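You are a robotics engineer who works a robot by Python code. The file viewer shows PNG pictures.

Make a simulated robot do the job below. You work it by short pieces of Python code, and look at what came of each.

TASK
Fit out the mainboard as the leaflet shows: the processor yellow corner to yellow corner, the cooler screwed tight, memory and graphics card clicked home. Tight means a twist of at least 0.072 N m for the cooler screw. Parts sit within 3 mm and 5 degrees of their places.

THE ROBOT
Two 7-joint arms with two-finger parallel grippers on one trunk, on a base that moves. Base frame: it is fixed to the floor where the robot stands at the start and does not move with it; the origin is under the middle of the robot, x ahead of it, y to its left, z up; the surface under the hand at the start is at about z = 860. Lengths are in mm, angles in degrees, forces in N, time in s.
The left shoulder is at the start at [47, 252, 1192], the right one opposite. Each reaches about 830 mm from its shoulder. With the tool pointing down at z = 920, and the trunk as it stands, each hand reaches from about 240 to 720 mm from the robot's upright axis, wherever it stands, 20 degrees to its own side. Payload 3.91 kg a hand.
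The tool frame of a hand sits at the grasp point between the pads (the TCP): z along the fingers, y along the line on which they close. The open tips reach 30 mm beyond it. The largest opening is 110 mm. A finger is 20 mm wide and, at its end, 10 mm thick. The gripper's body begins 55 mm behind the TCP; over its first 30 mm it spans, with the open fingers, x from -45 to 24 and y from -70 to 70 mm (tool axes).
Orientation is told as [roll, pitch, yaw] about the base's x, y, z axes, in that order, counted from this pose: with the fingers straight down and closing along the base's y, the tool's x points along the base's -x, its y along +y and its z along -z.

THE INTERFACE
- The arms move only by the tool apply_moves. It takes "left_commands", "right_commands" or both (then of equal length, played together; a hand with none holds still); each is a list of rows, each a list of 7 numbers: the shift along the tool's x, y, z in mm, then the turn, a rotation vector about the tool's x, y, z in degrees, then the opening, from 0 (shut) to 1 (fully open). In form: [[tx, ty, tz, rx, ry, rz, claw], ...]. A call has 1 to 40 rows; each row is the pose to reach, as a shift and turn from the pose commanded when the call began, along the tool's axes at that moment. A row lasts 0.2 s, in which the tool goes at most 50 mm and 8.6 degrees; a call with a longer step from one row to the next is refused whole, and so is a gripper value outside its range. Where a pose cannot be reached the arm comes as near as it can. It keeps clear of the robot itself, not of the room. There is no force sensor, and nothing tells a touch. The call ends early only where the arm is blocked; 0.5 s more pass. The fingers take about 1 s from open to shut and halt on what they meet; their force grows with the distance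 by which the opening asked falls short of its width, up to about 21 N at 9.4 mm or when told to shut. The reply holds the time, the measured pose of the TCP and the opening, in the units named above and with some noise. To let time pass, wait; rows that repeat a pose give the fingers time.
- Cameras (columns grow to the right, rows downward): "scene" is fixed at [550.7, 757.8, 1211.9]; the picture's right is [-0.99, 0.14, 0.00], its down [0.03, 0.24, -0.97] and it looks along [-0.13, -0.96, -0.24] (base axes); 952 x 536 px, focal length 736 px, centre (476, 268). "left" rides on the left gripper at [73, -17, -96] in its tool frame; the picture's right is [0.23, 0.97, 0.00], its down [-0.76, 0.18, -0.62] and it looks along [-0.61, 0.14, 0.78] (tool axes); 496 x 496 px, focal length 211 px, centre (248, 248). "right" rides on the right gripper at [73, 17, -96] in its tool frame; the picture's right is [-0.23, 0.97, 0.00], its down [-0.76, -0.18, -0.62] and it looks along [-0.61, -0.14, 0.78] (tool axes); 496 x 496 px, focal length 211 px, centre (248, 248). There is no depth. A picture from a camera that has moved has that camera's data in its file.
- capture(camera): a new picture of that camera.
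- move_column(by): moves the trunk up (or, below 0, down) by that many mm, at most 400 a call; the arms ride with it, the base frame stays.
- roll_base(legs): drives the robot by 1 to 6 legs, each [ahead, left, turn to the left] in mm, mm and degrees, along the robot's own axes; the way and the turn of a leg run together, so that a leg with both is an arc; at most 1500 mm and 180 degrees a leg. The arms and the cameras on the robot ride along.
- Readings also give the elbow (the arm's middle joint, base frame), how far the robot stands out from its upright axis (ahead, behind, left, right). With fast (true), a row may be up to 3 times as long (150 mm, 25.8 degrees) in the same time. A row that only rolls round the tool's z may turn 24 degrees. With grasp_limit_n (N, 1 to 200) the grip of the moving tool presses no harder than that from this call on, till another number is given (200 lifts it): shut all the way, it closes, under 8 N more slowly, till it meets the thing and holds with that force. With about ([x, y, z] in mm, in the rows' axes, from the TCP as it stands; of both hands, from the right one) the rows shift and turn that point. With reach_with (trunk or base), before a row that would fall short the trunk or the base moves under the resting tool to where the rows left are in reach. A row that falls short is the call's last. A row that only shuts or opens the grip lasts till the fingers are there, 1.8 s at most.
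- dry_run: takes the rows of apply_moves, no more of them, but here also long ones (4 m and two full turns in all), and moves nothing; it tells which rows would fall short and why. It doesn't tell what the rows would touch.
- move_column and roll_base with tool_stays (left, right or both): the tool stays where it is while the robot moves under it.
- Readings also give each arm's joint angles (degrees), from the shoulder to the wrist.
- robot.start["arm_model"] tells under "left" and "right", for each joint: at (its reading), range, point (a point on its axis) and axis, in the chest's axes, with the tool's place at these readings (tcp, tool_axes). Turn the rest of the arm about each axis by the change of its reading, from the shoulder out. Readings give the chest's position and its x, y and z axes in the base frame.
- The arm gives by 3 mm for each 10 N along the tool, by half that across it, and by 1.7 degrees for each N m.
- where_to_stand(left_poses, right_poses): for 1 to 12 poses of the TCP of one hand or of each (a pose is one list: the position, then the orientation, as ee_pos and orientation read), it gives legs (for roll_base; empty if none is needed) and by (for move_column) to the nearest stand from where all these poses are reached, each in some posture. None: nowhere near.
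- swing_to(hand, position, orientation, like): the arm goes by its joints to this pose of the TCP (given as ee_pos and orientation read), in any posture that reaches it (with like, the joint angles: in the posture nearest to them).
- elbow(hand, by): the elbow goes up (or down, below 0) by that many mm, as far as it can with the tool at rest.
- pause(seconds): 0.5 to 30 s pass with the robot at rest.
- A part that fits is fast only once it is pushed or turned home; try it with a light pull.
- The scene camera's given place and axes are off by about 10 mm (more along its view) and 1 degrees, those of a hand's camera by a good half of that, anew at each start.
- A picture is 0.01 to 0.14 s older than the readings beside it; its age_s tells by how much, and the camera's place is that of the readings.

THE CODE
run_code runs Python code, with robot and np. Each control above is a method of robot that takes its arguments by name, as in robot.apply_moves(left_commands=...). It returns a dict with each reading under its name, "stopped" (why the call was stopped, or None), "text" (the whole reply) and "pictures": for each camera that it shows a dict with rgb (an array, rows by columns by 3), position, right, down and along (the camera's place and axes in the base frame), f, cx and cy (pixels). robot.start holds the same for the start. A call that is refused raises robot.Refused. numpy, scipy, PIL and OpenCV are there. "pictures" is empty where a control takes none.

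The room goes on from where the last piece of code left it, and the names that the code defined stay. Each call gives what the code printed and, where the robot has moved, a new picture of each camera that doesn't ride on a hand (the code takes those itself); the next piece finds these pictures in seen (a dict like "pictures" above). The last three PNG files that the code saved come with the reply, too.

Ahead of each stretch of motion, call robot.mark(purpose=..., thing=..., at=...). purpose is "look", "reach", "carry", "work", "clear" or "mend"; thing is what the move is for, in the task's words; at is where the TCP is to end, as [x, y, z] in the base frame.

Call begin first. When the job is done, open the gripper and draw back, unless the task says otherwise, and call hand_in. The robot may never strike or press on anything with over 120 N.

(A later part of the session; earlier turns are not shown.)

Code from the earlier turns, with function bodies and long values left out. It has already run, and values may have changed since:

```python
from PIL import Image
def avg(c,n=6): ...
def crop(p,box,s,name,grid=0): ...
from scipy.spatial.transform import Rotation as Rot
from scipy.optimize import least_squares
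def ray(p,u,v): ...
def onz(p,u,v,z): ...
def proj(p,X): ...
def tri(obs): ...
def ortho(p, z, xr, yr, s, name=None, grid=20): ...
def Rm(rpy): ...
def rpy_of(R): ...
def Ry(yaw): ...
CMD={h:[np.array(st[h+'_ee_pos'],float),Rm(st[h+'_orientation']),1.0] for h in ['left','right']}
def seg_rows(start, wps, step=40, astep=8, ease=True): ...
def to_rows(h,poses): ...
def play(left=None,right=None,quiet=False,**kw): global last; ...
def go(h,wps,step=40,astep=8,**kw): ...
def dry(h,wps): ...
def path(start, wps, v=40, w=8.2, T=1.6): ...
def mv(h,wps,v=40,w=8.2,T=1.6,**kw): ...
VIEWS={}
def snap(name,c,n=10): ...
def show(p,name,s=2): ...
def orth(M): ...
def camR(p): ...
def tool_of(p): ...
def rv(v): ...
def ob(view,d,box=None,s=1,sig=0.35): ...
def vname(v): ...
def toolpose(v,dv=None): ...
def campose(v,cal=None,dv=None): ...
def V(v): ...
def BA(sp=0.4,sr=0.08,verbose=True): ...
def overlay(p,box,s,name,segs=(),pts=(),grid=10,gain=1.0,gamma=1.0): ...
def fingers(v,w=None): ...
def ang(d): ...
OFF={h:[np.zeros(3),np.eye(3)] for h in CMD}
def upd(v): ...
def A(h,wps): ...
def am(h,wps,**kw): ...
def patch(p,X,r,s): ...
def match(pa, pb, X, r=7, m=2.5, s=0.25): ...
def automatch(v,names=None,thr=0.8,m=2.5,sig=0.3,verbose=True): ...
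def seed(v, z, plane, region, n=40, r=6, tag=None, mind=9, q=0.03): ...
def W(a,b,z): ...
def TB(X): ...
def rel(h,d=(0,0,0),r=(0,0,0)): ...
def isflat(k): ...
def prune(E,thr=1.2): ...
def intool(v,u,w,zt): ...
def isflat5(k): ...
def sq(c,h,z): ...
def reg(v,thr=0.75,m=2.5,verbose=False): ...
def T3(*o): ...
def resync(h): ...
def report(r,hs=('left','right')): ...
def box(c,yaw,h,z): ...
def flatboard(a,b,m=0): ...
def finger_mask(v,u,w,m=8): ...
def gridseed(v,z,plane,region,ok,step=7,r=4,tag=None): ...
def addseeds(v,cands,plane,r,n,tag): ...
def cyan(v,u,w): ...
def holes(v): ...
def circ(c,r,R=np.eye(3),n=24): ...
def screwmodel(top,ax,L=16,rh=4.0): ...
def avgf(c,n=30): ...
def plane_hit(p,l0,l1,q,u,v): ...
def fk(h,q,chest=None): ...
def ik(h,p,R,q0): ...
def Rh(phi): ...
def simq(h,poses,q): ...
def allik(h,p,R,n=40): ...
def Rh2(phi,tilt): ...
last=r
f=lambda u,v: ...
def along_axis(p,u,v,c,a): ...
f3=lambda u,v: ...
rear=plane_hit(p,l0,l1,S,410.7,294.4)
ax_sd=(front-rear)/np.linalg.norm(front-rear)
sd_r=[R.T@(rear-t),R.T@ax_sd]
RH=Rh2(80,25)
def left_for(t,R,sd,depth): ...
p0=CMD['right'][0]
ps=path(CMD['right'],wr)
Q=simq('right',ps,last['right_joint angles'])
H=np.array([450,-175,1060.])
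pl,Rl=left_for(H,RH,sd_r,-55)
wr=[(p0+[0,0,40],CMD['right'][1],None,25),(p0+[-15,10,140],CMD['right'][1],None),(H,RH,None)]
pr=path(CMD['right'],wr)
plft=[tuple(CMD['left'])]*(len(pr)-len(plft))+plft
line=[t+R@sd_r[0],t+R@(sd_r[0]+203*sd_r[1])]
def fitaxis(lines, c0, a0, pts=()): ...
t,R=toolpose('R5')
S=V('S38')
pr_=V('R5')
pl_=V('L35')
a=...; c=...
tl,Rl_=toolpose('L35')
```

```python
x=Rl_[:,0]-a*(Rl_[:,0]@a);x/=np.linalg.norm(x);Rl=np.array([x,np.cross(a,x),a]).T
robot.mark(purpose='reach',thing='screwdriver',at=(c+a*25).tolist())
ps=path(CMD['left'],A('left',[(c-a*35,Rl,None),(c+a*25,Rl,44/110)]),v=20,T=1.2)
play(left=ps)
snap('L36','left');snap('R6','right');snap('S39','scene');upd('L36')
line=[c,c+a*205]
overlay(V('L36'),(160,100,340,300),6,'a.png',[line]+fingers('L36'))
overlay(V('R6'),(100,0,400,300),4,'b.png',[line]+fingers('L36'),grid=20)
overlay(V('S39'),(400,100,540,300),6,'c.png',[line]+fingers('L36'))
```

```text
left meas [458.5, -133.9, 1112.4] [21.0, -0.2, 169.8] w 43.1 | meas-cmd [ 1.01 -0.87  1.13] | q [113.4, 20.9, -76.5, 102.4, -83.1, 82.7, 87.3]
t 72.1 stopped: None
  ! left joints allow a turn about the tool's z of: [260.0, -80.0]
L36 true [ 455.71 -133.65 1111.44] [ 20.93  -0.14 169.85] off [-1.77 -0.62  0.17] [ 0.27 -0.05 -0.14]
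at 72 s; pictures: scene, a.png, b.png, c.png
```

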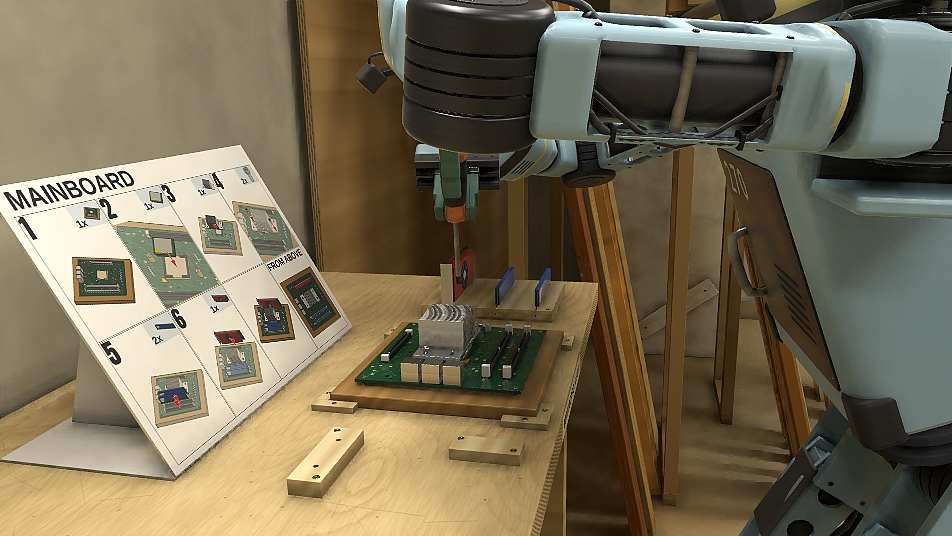

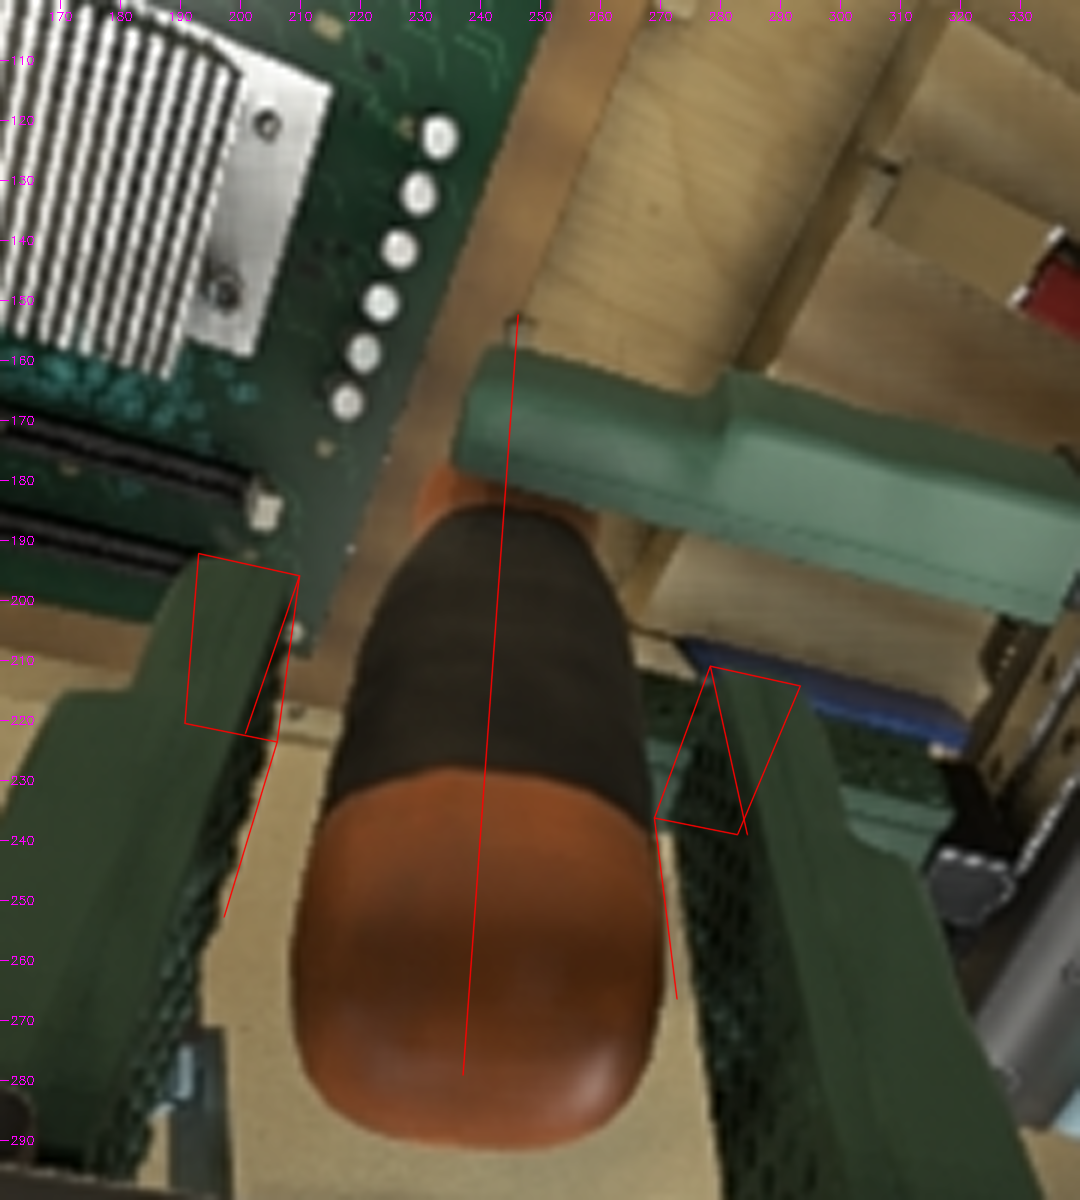

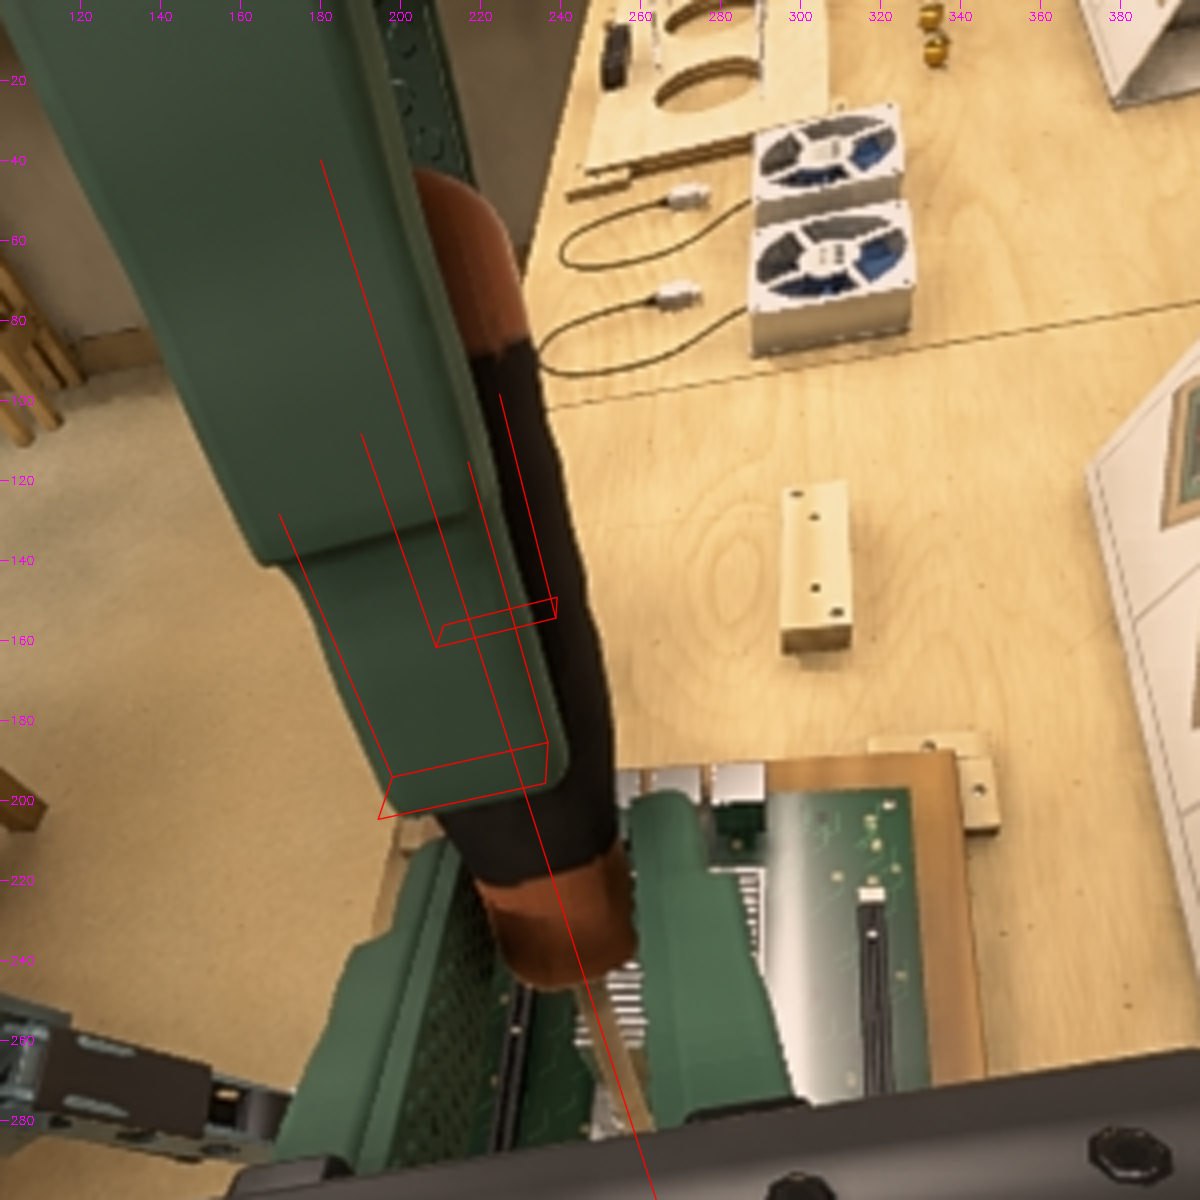

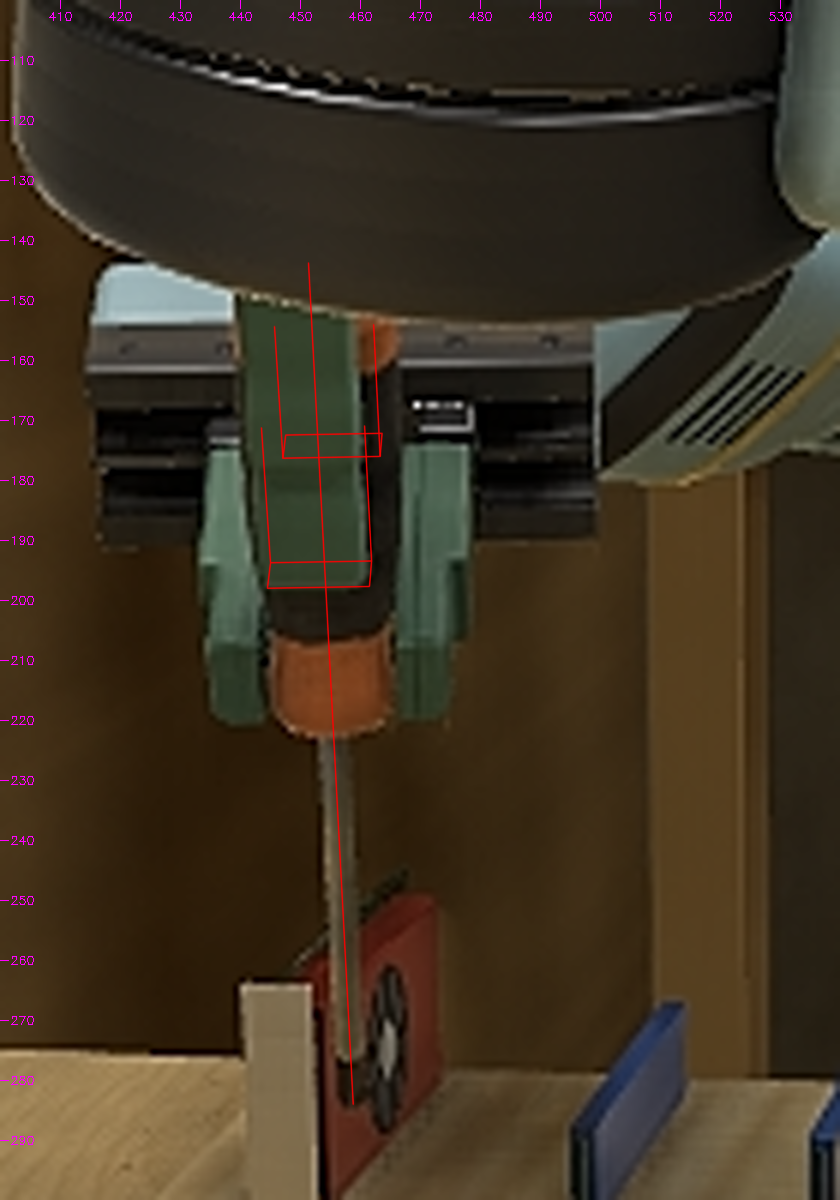

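```python
p,R=rel('left',(-0.1,0.35,0))
play(left=[(p,R,44/110),(p,R,0.0)],grasp_limit_n=200)
snap('L37','left');snap('R7','right');snap('S40','scene')
HAND_L=[x.copy() if hasattr(x,'copy') else x for x in CMD['left']];HAND_R=[x.copy() if hasattr(x,'copy') else x for x in CMD['right']]
robot.mark(purpose='clear',thing='screwdriver',at=(H-RH[:,2]*140).tolist())
p,R,_=CMD['right']
play(right=[(p,R,46/110)]+path([p,R,46/110],[(p-R[:,2]*50,None,None,25),(p-R[:,2]*140,None,None)]))
snap('L38','left',20);snap('R8','right',20);snap('S41','scene');reg('L38');reg('R8')
t,R=toolpose('L38');line=[t-R[:,2]*25,t+R[:,2]*180.3]
overlay(V('L38'),(200,130,290,300),7,'a.png',[line])
overlay(V('R8'),(150,40,330,280),5,'b.png',[line],grid=20)
overlay(V('S41'),(425,140,490,300),8,'c.png',[line])
```

```text
left meas [458.4, -134.0, 1112.3] [21.0, -0.1, 169.8] w 29.3 | meas-cmd [ 1.07 -0.67  0.9 ] | q [113.4, 20.9, -76.5, 102.4, -83.2, 82.6, 87.4]
t 73.0 stopped: None
  ! left joints allow a turn about the tool's z of: [260.0, -80.0]
right meas [428.4, -300.2, 1120.2] [-0.6, 64.9, -100.4] w 46.5 | meas-cmd [ 0.43 -0.24  1.03] | q [79.2, 56.9, -46.8, 105.2, 130.0, -69.9, 124.4]
t 75.1 stopped: None
  ! right joints allow a turn about the tool's z of: [60.0, -310.0]
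L38 matched 32 [-1.11 -0.31]
L38 n 30 rms 0.23 dv [ 0.59  0.14 -0.29  0.02 -0.08 -0.02]
L38 true [ 456.12 -133.49 1110.72] [ 20.87  -0.07 169.85] off [-1.21 -0.16 -0.68] [ 0.32 -0.13 -0.14]
  table [  -5.06  -28.38 1110.72] yaw-TH 191.2
R8 matched 36 [0.71 0.82]
R8 n 34 rms 0.23 dv [-0.14 -0.22 -0.04 -0.04  0.07 -0.  ]
R8 true [ 427.95 -299.93 1118.23] [  -0.73   64.77 -100.46] off [-0.01  0.03 -0.94] [-0.17  0.35  0.2 ]
  table [  29.3  -193.64 1118.23] yaw-TH -79.11
at 75 s; pictures: scene, a.png, b.png, c.png
```

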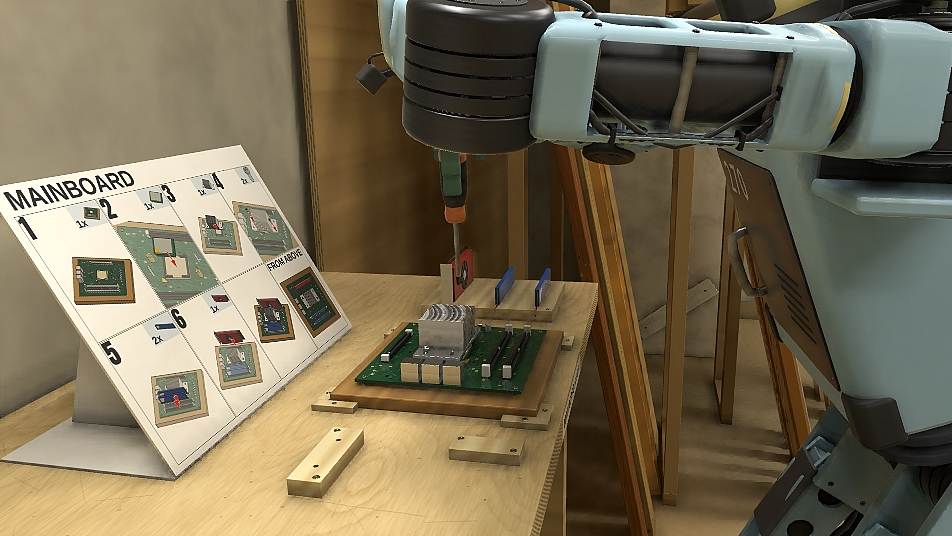

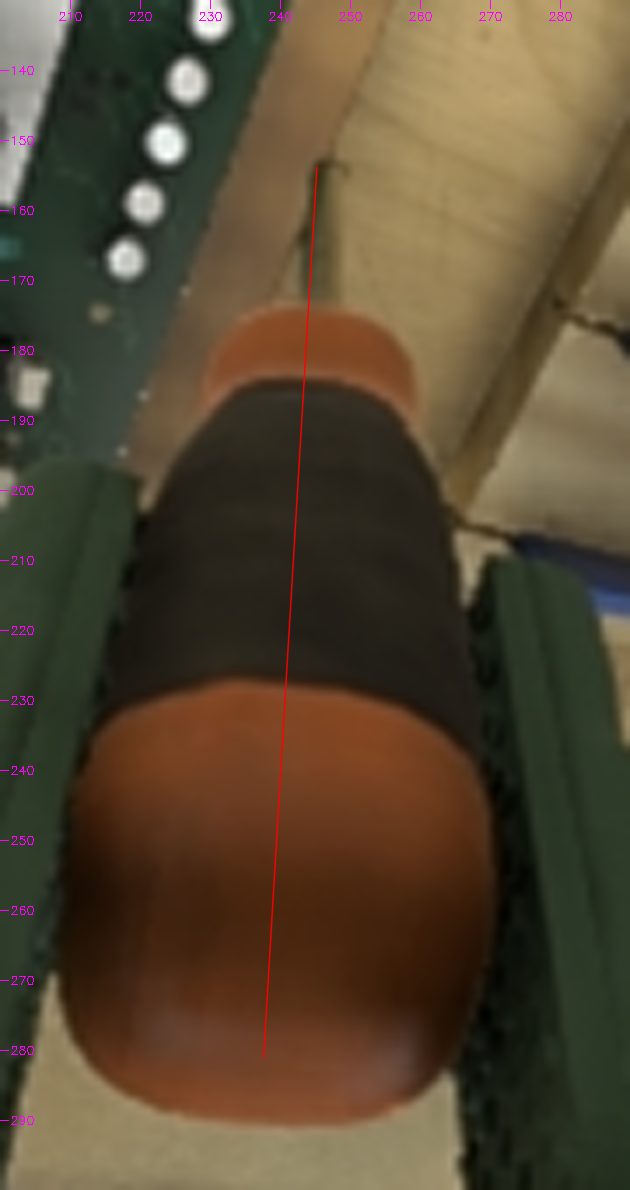

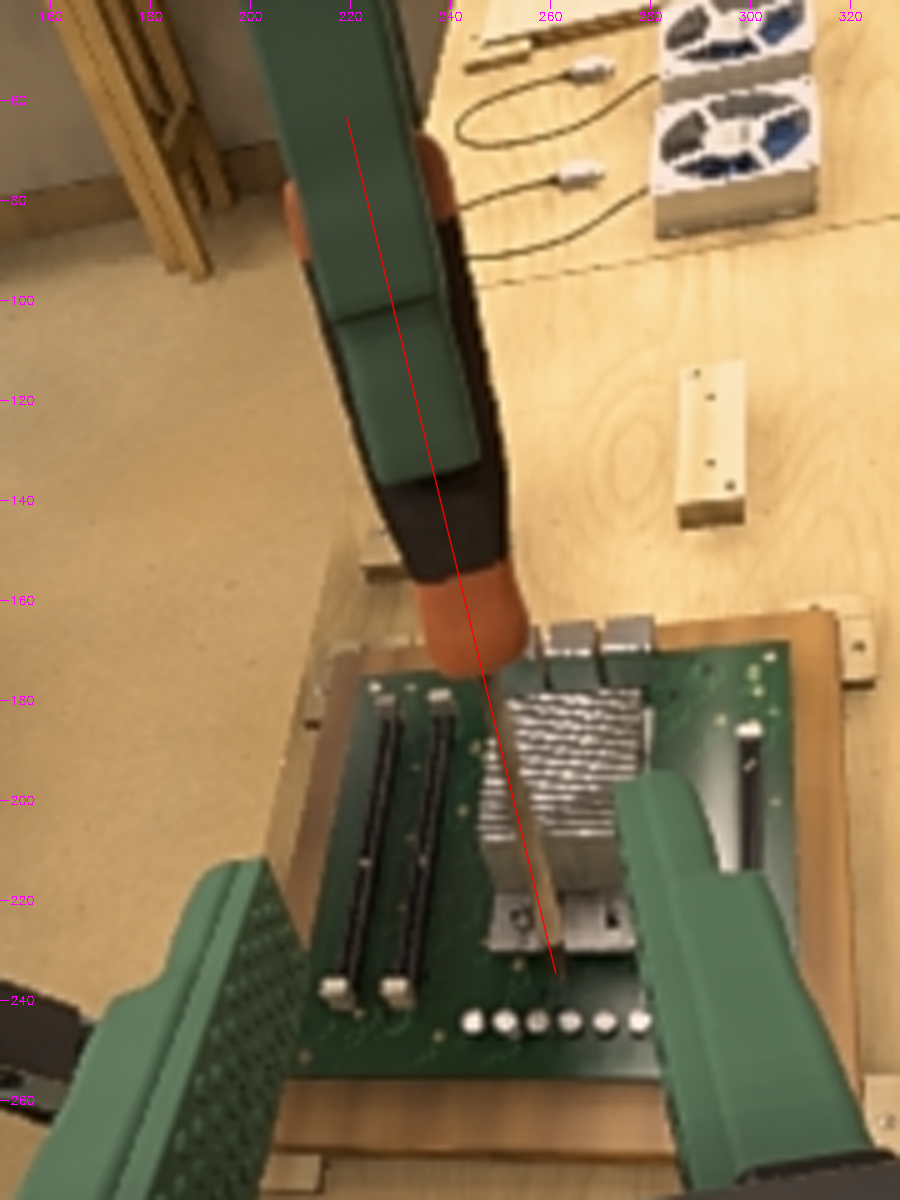

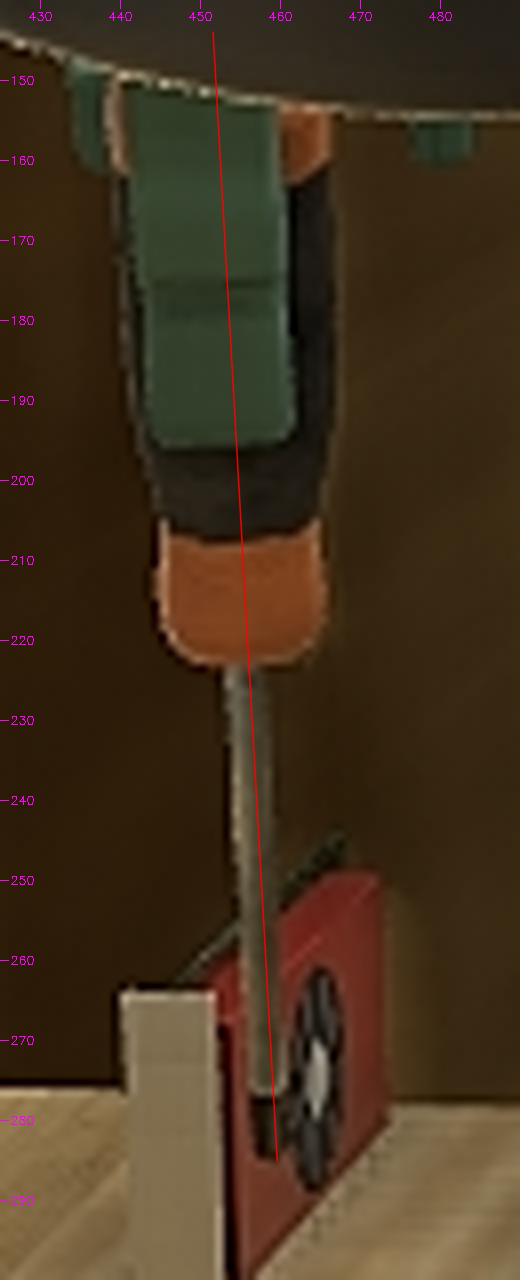

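```python
S=V('S41');pr_=V('R8');pl_=V('L38');t,R=toolpose('L38')
c,a=fitaxis([(S,455.3,214,.5),(S,455.7,225,.5),(S,458.6,275,.5),(pr_,244.6,165,.7),(pr_,248.6,180,0.7),(pr_,258.6,220,0.7),(pl_,246.3,155,0.4),(pl_,245.5,170,0.4),(pl_,244.2,185,0.5),(pl_,239.2,262,0.7)],t-R[:,2]*25,R[:,2])
L=along_axis(S,458.9,284.8,c,a)
SD=[R.T@(c-t),R.T@a];TIP=R.T@(c+a*L-t);print(SD,L,TIP)
def drv(tip,yaw):
    R=Ry(yaw)@Rot.align_vectors([[0,0,1]],[SD[1]])[0].as_matrix()
    return np.array(tip,float)-R@TIP,R
scR=W(-15.05,-46.0,903)
p1,R1_=drv(scR+[0,-12,52],215);p2,R2_=drv(scR+[0,0,9],238)
print(dry('left',[(p1,R1_),(p2,R2_)]))
robot.mark(purpose='carry',thing='screwdriver',at=p2.tolist())
OFF['left']=[np.array([-0.8,0.,-0.4]),Rot.from_rotvec(np.radians([0.1,-0.12,0.0])).as_matrix()]
ps=path(CMD['left'],A('left',[(p1,R1_),(p2,R2_,None,14)]))
print(np.array([TB(p+R@TIP) for p,R,_ in ps]).round(0))
```

```text
res [ 0.3 -0.1  0.4 -0.1  0.4  0.6  0.1 -0.4  0.3 -0. ]
[array([  0.24,   0.08, -25.  ]), array([0.  , 0.01, 1.  ])] 205.6213555499977 [  1.05   1.23 180.62]
every row is in reach
[[ 10. -91. 944.]
 [ 10. -86. 944.]
 [  9. -80. 945.]
 [  6. -74. 947.]
 [  2. -68. 949.]
 [ -4. -62. 952.]
 [ -9. -57. 951.]
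 [-12. -54. 941.]
 [-13. -50. 928.]
 [-14. -47. 917.]
 [-15. -46. 912.]]
at 75 s; pictures: scene
```

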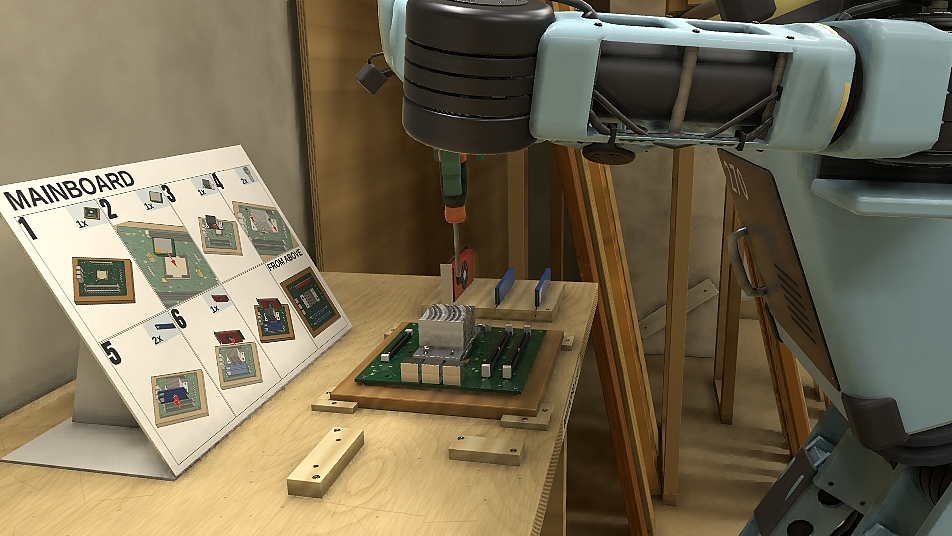

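```python
play(left=ps)
snap('L39','left',20);snap('R9','right',20);snap('S42','scene');reg('L39');reg('R9')
def dline(v):
    t,R=toolpose(v);return [t+R@SD[0],t+R@TIP]
t,R=toolpose('L39');print('tip',TB(t+R@TIP),'axis',R@SD[1])
a_=overlay(V('L39'),(225,130,270,185),14,None,gain=1.5,gamma=0.8);b_=overlay(V('L39'),(225,130,270,185),14,None,[dline('L39'),circ(scR,4.2)],gain=1.5,gamma=0.8)
Image.fromarray(np.hstack([a_,b_])).save('a.png')
a_=overlay(V('R9'),(232,185,277,240),14,None,gamma=0.8);b_=overlay(V('R9'),(232,185,277,240),14,None,[dline('L39'),circ(scR,4.2)],gamma=0.8)
Image.fromarray(np.hstack([a_,b_])).save('b.png')
show(V('L39'),'c.png')
```

```text
left meas [441.9, -147.7, 1092.7] [-0.2, -0.2, -121.9] w 29.3 | meas-cmd [ 1.06 -1.26 -0.32] | q [122.7, 8.3, -88.4, 92.7, -77.7, 92.6, 157.8]
t 77.6 stopped: None
  ! left joints allow a turn about the tool's z of: [330.0, -40.0]
L39 matched 49 [-0.34  0.5 ]
L39 n 47 rms 0.21 dv [ 0.32 -0.45 -0.95 -0.05 -0.03 -0.05]
L39 true [ 440.04 -147.11 1092.82] [  -0.12   -0.21 -122.03] off [-0.79 -0.67 -0.21] [ 0.01 -0.3  -0.03]
  table [ -15.08  -46.92 1092.82] yaw-TH -100.68
R9 matched 40 [0.45 0.62]
R9 n 39 rms 0.3 dv [ 0.04 -0.07 -0.07 -0.02  0.06 -0.01]
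R9 true [ 428.25 -299.31 1117.99] [  -0.79   64.77 -100.49] off [ 0.28  0.65 -1.17] [-0.17  0.37  0.23]
  table [  29.35 -192.96 1117.99] yaw-TH -79.14
tip [-14.16 -46.69 912.21] axis [ 0. -0. -1.]
at 78 s; pictures: scene, a.png, b.png, c.png
```

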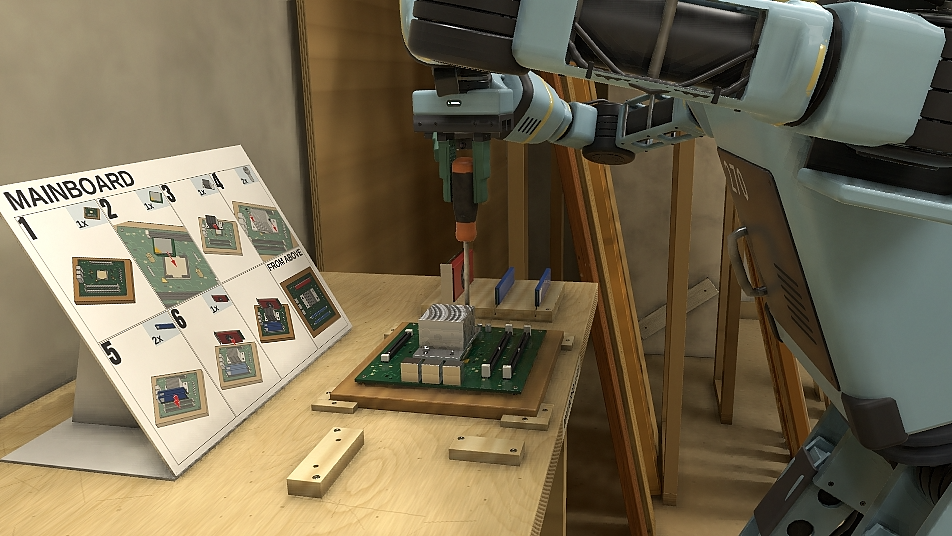

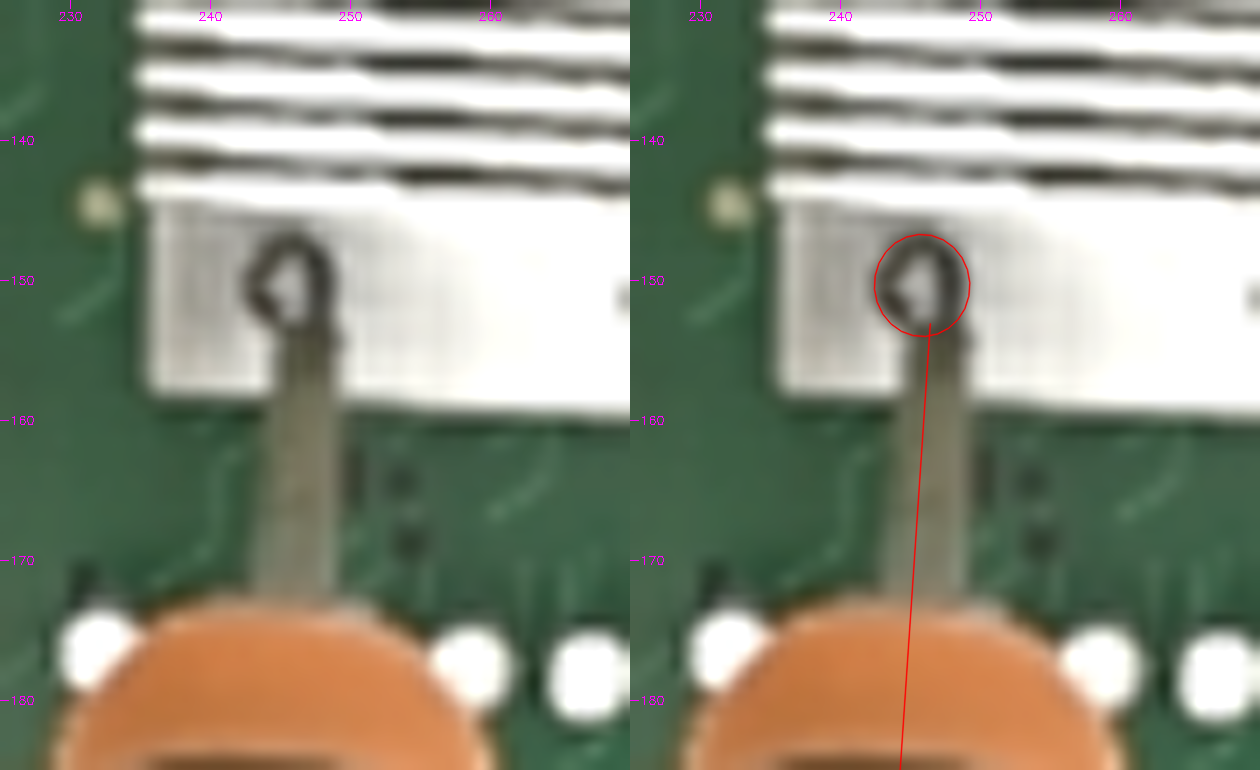

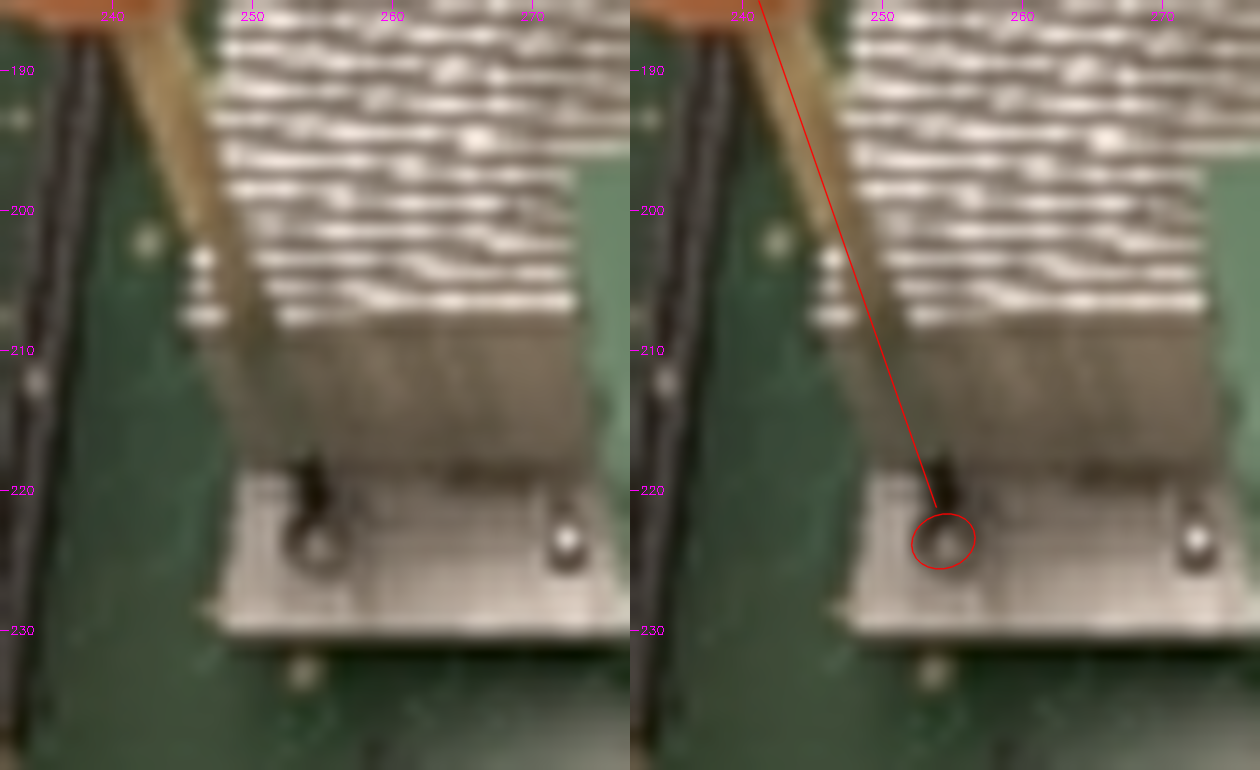

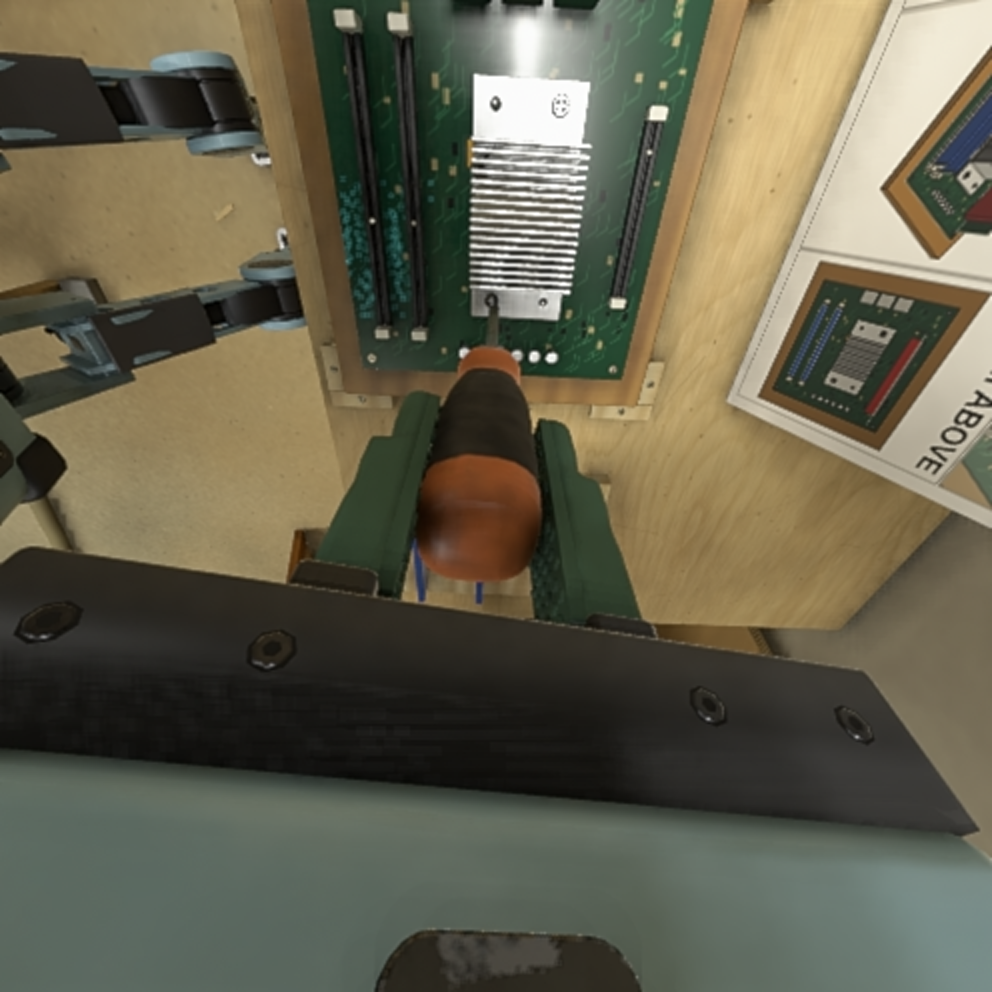

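```python
TIP=np.array([1.05,2.05,180.6]);SD[1]=(TIP-SD[0])/np.linalg.norm(TIP-SD[0])
robot.mark(purpose='work',thing='cooler screw',at=drv(scR+[0,0,-3],238)[0].tolist())
# offset measured at the tip, so that a small tilt error is taken up too
def tipoff(v):
    t,R=toolpose(v);c=VIEWS[v]['cmd']['left'];return (t+R@TIP)-(c[0]+c[1]@TIP)
TO=tipoff('L39');print(TO)
def dpose(z,yaw,sc=None):
    sc=scR if sc is None else sc
    p,R=drv(np.array([sc[0],sc[1],z])-TO,yaw);return (p,R,0.0)
play(left=[dpose(z,238) for z in (910,907.5,905,903,901,899.5)])
def look(v,sc,show_=True):
    snap(v,'left',16);reg(v);t,R=toolpose(v);tp=t+R@TIP
    c=VIEWS[v]['cmd']['left'];print('  TIP true',TB(tp),'cmd+TO',TB(c[0]+c[1]@TIP+TO),'from screw',(tp-sc)[:2])
    return tp
look('L40',scR);snap('R10','right',16)
a_=overlay(V('L40'),(225,135,270,180),14,None,gain=1.3,gamma=0.8);b_=overlay(V('R9')|{'rgb':VIEWS['R10']['rgb']},(232,195,277,240),14,None,gamma=0.8)
Image.fromarray(np.hstack([a_,b_])).save('a.png')
overlay(V('L39'),(265,37,295,67),24,'b.png',gamma=2.5)
```

```text
[ 0.16 -0.65 -0.19]
left meas [437.8, -145.7, 1084.6] [-0.1, -0.2, -122.0] w 29.3 | meas-cmd [-1.99  0.04  4.3 ] | q [121.9, 8.5, -89.1, 93.5, -78.5, 91.8, 158.2]
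t 78.8 stopped: None
  ! left joints allow a turn about the tool's z of: [330.0, -10.0]
L40 matched 48 [-0.48  0.32]
L40 n 48 rms 0.2 dv [ 0.29 -0.21 -0.24 -0.02 -0.04 -0.05]
L40 true [ 438.13 -146.27 1083.57] [  -0.     -0.17 -122.09] off [-1.66 -0.53  3.27] [-0.24 -0.49 -0.09]
  table [ -17.17  -46.82 1083.57] yaw-TH -100.74
  TIP true [-15.07 -46.69 902.97] cmd+TO [-15.05 -46.   899.5 ] from screw [-0.26 -0.63]
at 79 s; pictures: scene, a.png, b.png
```

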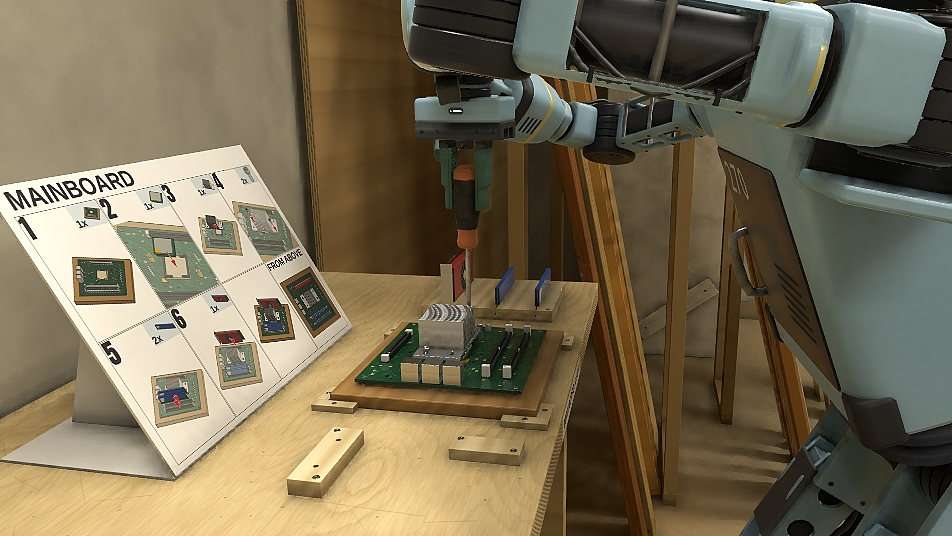

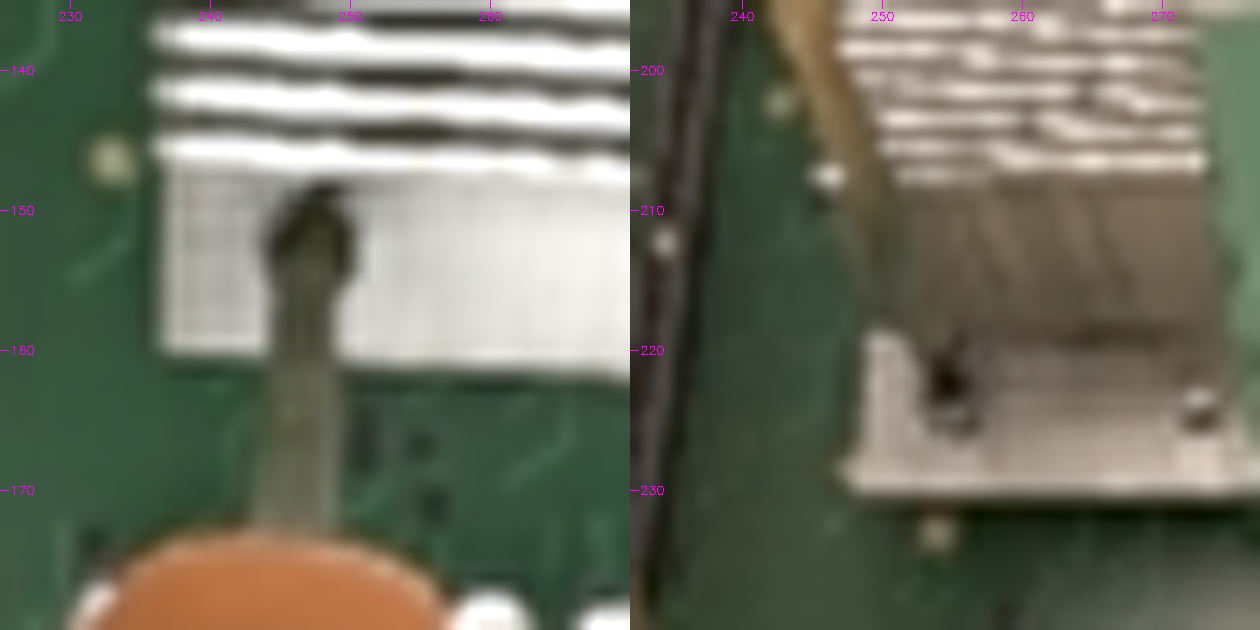

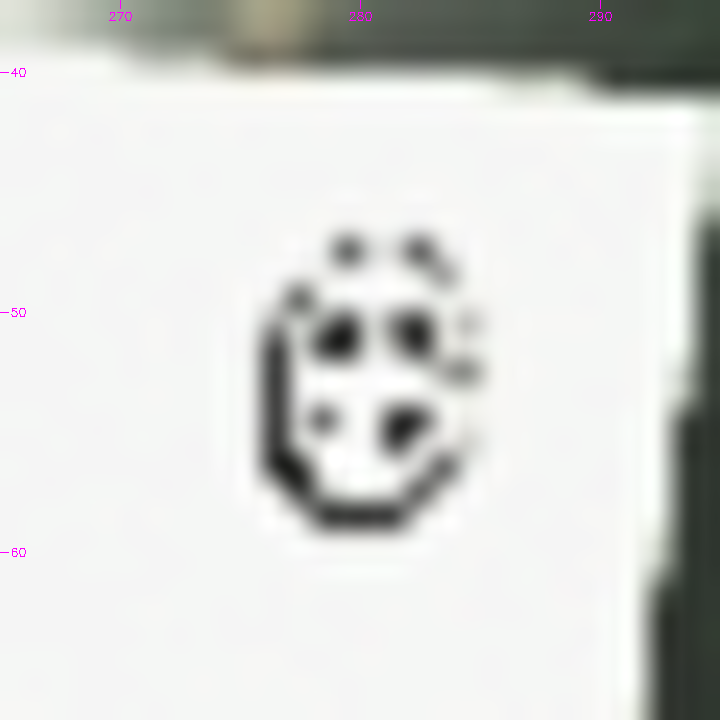

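```python
def turn(y0,y1,z0,z1,step=12,sc=None):
    n=int(np.ceil(abs(y1-y0)/step));return [dpose(z0+(z1-z0)*i/n,y0+(y1-y0)*i/n,sc) for i in range(1,n+1)]
play(left=turn(238,128,899.5,899.5,8.4))
look('L41',scR);snap('R11','right',16)
a_=overlay(V('L41'),(225,135,270,180),14,None,gain=1.3,gamma=0.8);b_=overlay(V('R9')|{'rgb':VIEWS['R11']['rgb']},(232,195,277,240),14,None,gamma=0.8)
Image.fromarray(np.hstack([a_,b_])).save('a.png')
Image.fromarray(np.hstack([overlay(V(v),(200,165,285,300),6,None) for v in ['L39','L41']])).save('b.png')
```

```text
left meas [438.2, -145.3, 1084.3] [-0.7, -0.1, 128.3] w 29.3 | meas-cmd [-2.09 -0.14  4.  ] | q [117.5, 8.0, -83.9, 93.6, -83.2, 97.0, 49.6]
t 82.1 stopped: None
  ! left joints allow a turn about the tool's z of: [220.0, -120.0]
L41 matched 43 [ 0.57 -0.27]
L41 n 41 rms 0.25 dv [-0.34  0.08 -0.19  0.03  0.05  0.12]
L41 true [ 439.11 -145.37 1083.55] [ -0.55   0.11 128.36] off [-1.17 -0.21  3.25] [-0.26 -0.21  0.36]
  table [ -16.58  -45.62 1083.55] yaw-TH 149.71
  TIP true [-15.54 -46.59 902.94] cmd+TO [-15.05 -46.   899.5 ] from screw [-0.67 -0.37]
at 82 s; pictures: scene, a.png, b.png
```

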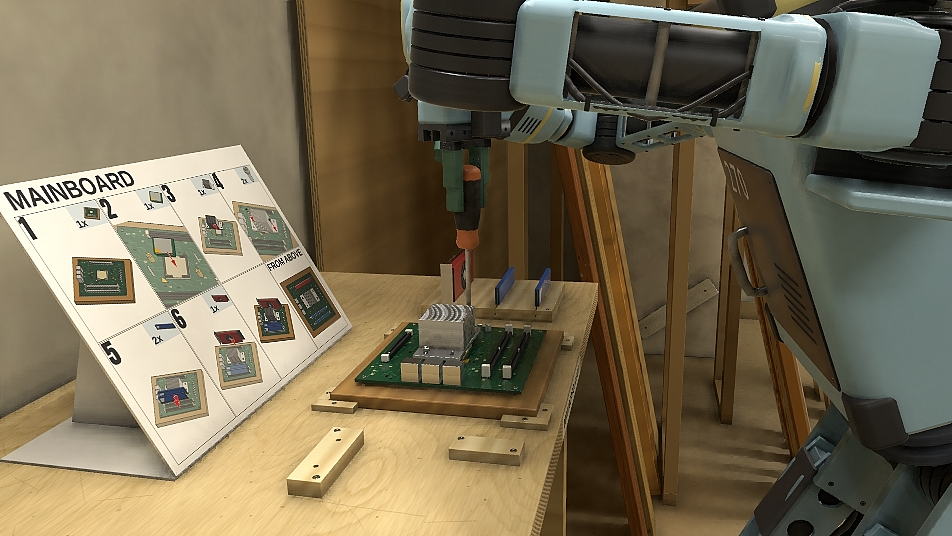

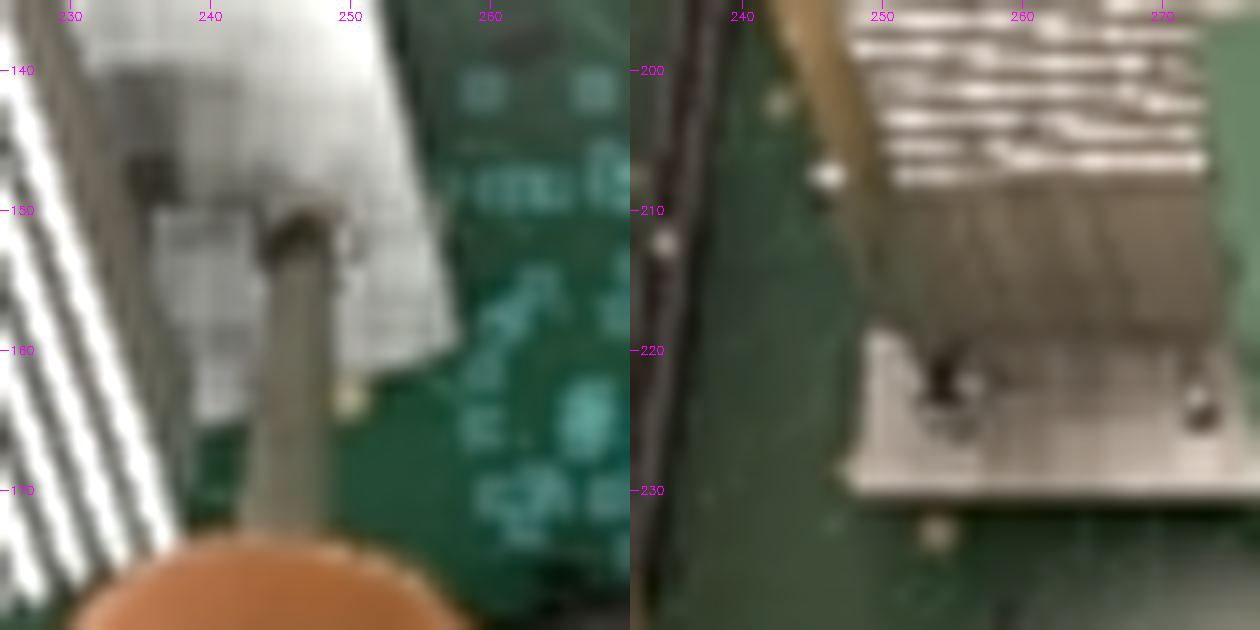

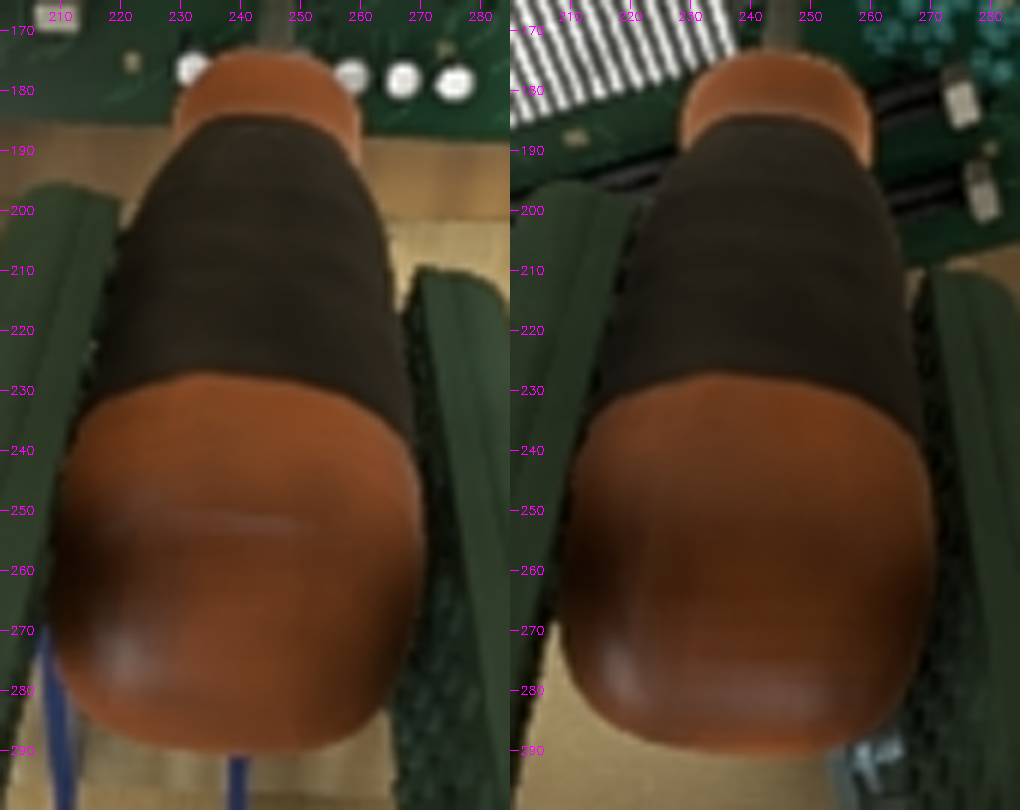

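```python
play(left=turn(128,-82,899.5,899.2,15),fast=True)
look('L42',scR);snap('R12','right',16)
a_=overlay(V('L42'),(225,135,270,180),14,None,gain=1.3,gamma=0.8);b_=overlay(V('R9')|{'rgb':VIEWS['R12']['rgb']},(232,195,277,240),14,None,gamma=0.8)
Image.fromarray(np.hstack([a_,b_])).save('a.png')
Image.fromarray(np.hstack([overlay(V(v),(200,165,285,300),6,None) for v in ['L39','L42']])).save('b.png')
```

```text
left meas [440.6, -146.7, 1082.6] [-0.2, -0.7, -82.1] w 29.3 | meas-cmd [ 0.62 -0.69  2.6 ] | q [113.3, 7.8, -79.1, 93.7, -86.6, 100.5, -160.6]
t 85.5 stopped: None
  ! left joints allow a turn about the tool's z of: [10.0, -330.0]
L42 matched 52 [ 0.54 -0.71]
L42 n 52 rms 0.16 dv [-0.08  0.31 -0.71  0.06  0.03  0.06]
L42 true [ 439.28 -146.73 1083.1 ] [ -0.2   -0.44 -81.95] off [-0.7  -0.72  3.1 ] [-0.17 -0.38  0.05]
  table [ -15.93  -46.83 1083.1 ] yaw-TH -60.6
  TIP true [-14.52 -46.44 902.49] cmd+TO [-15.05 -46.   899.2 ] from screw [ 0.33 -0.6 ]
at 85 s; pictures: scene, a.png, b.png
```

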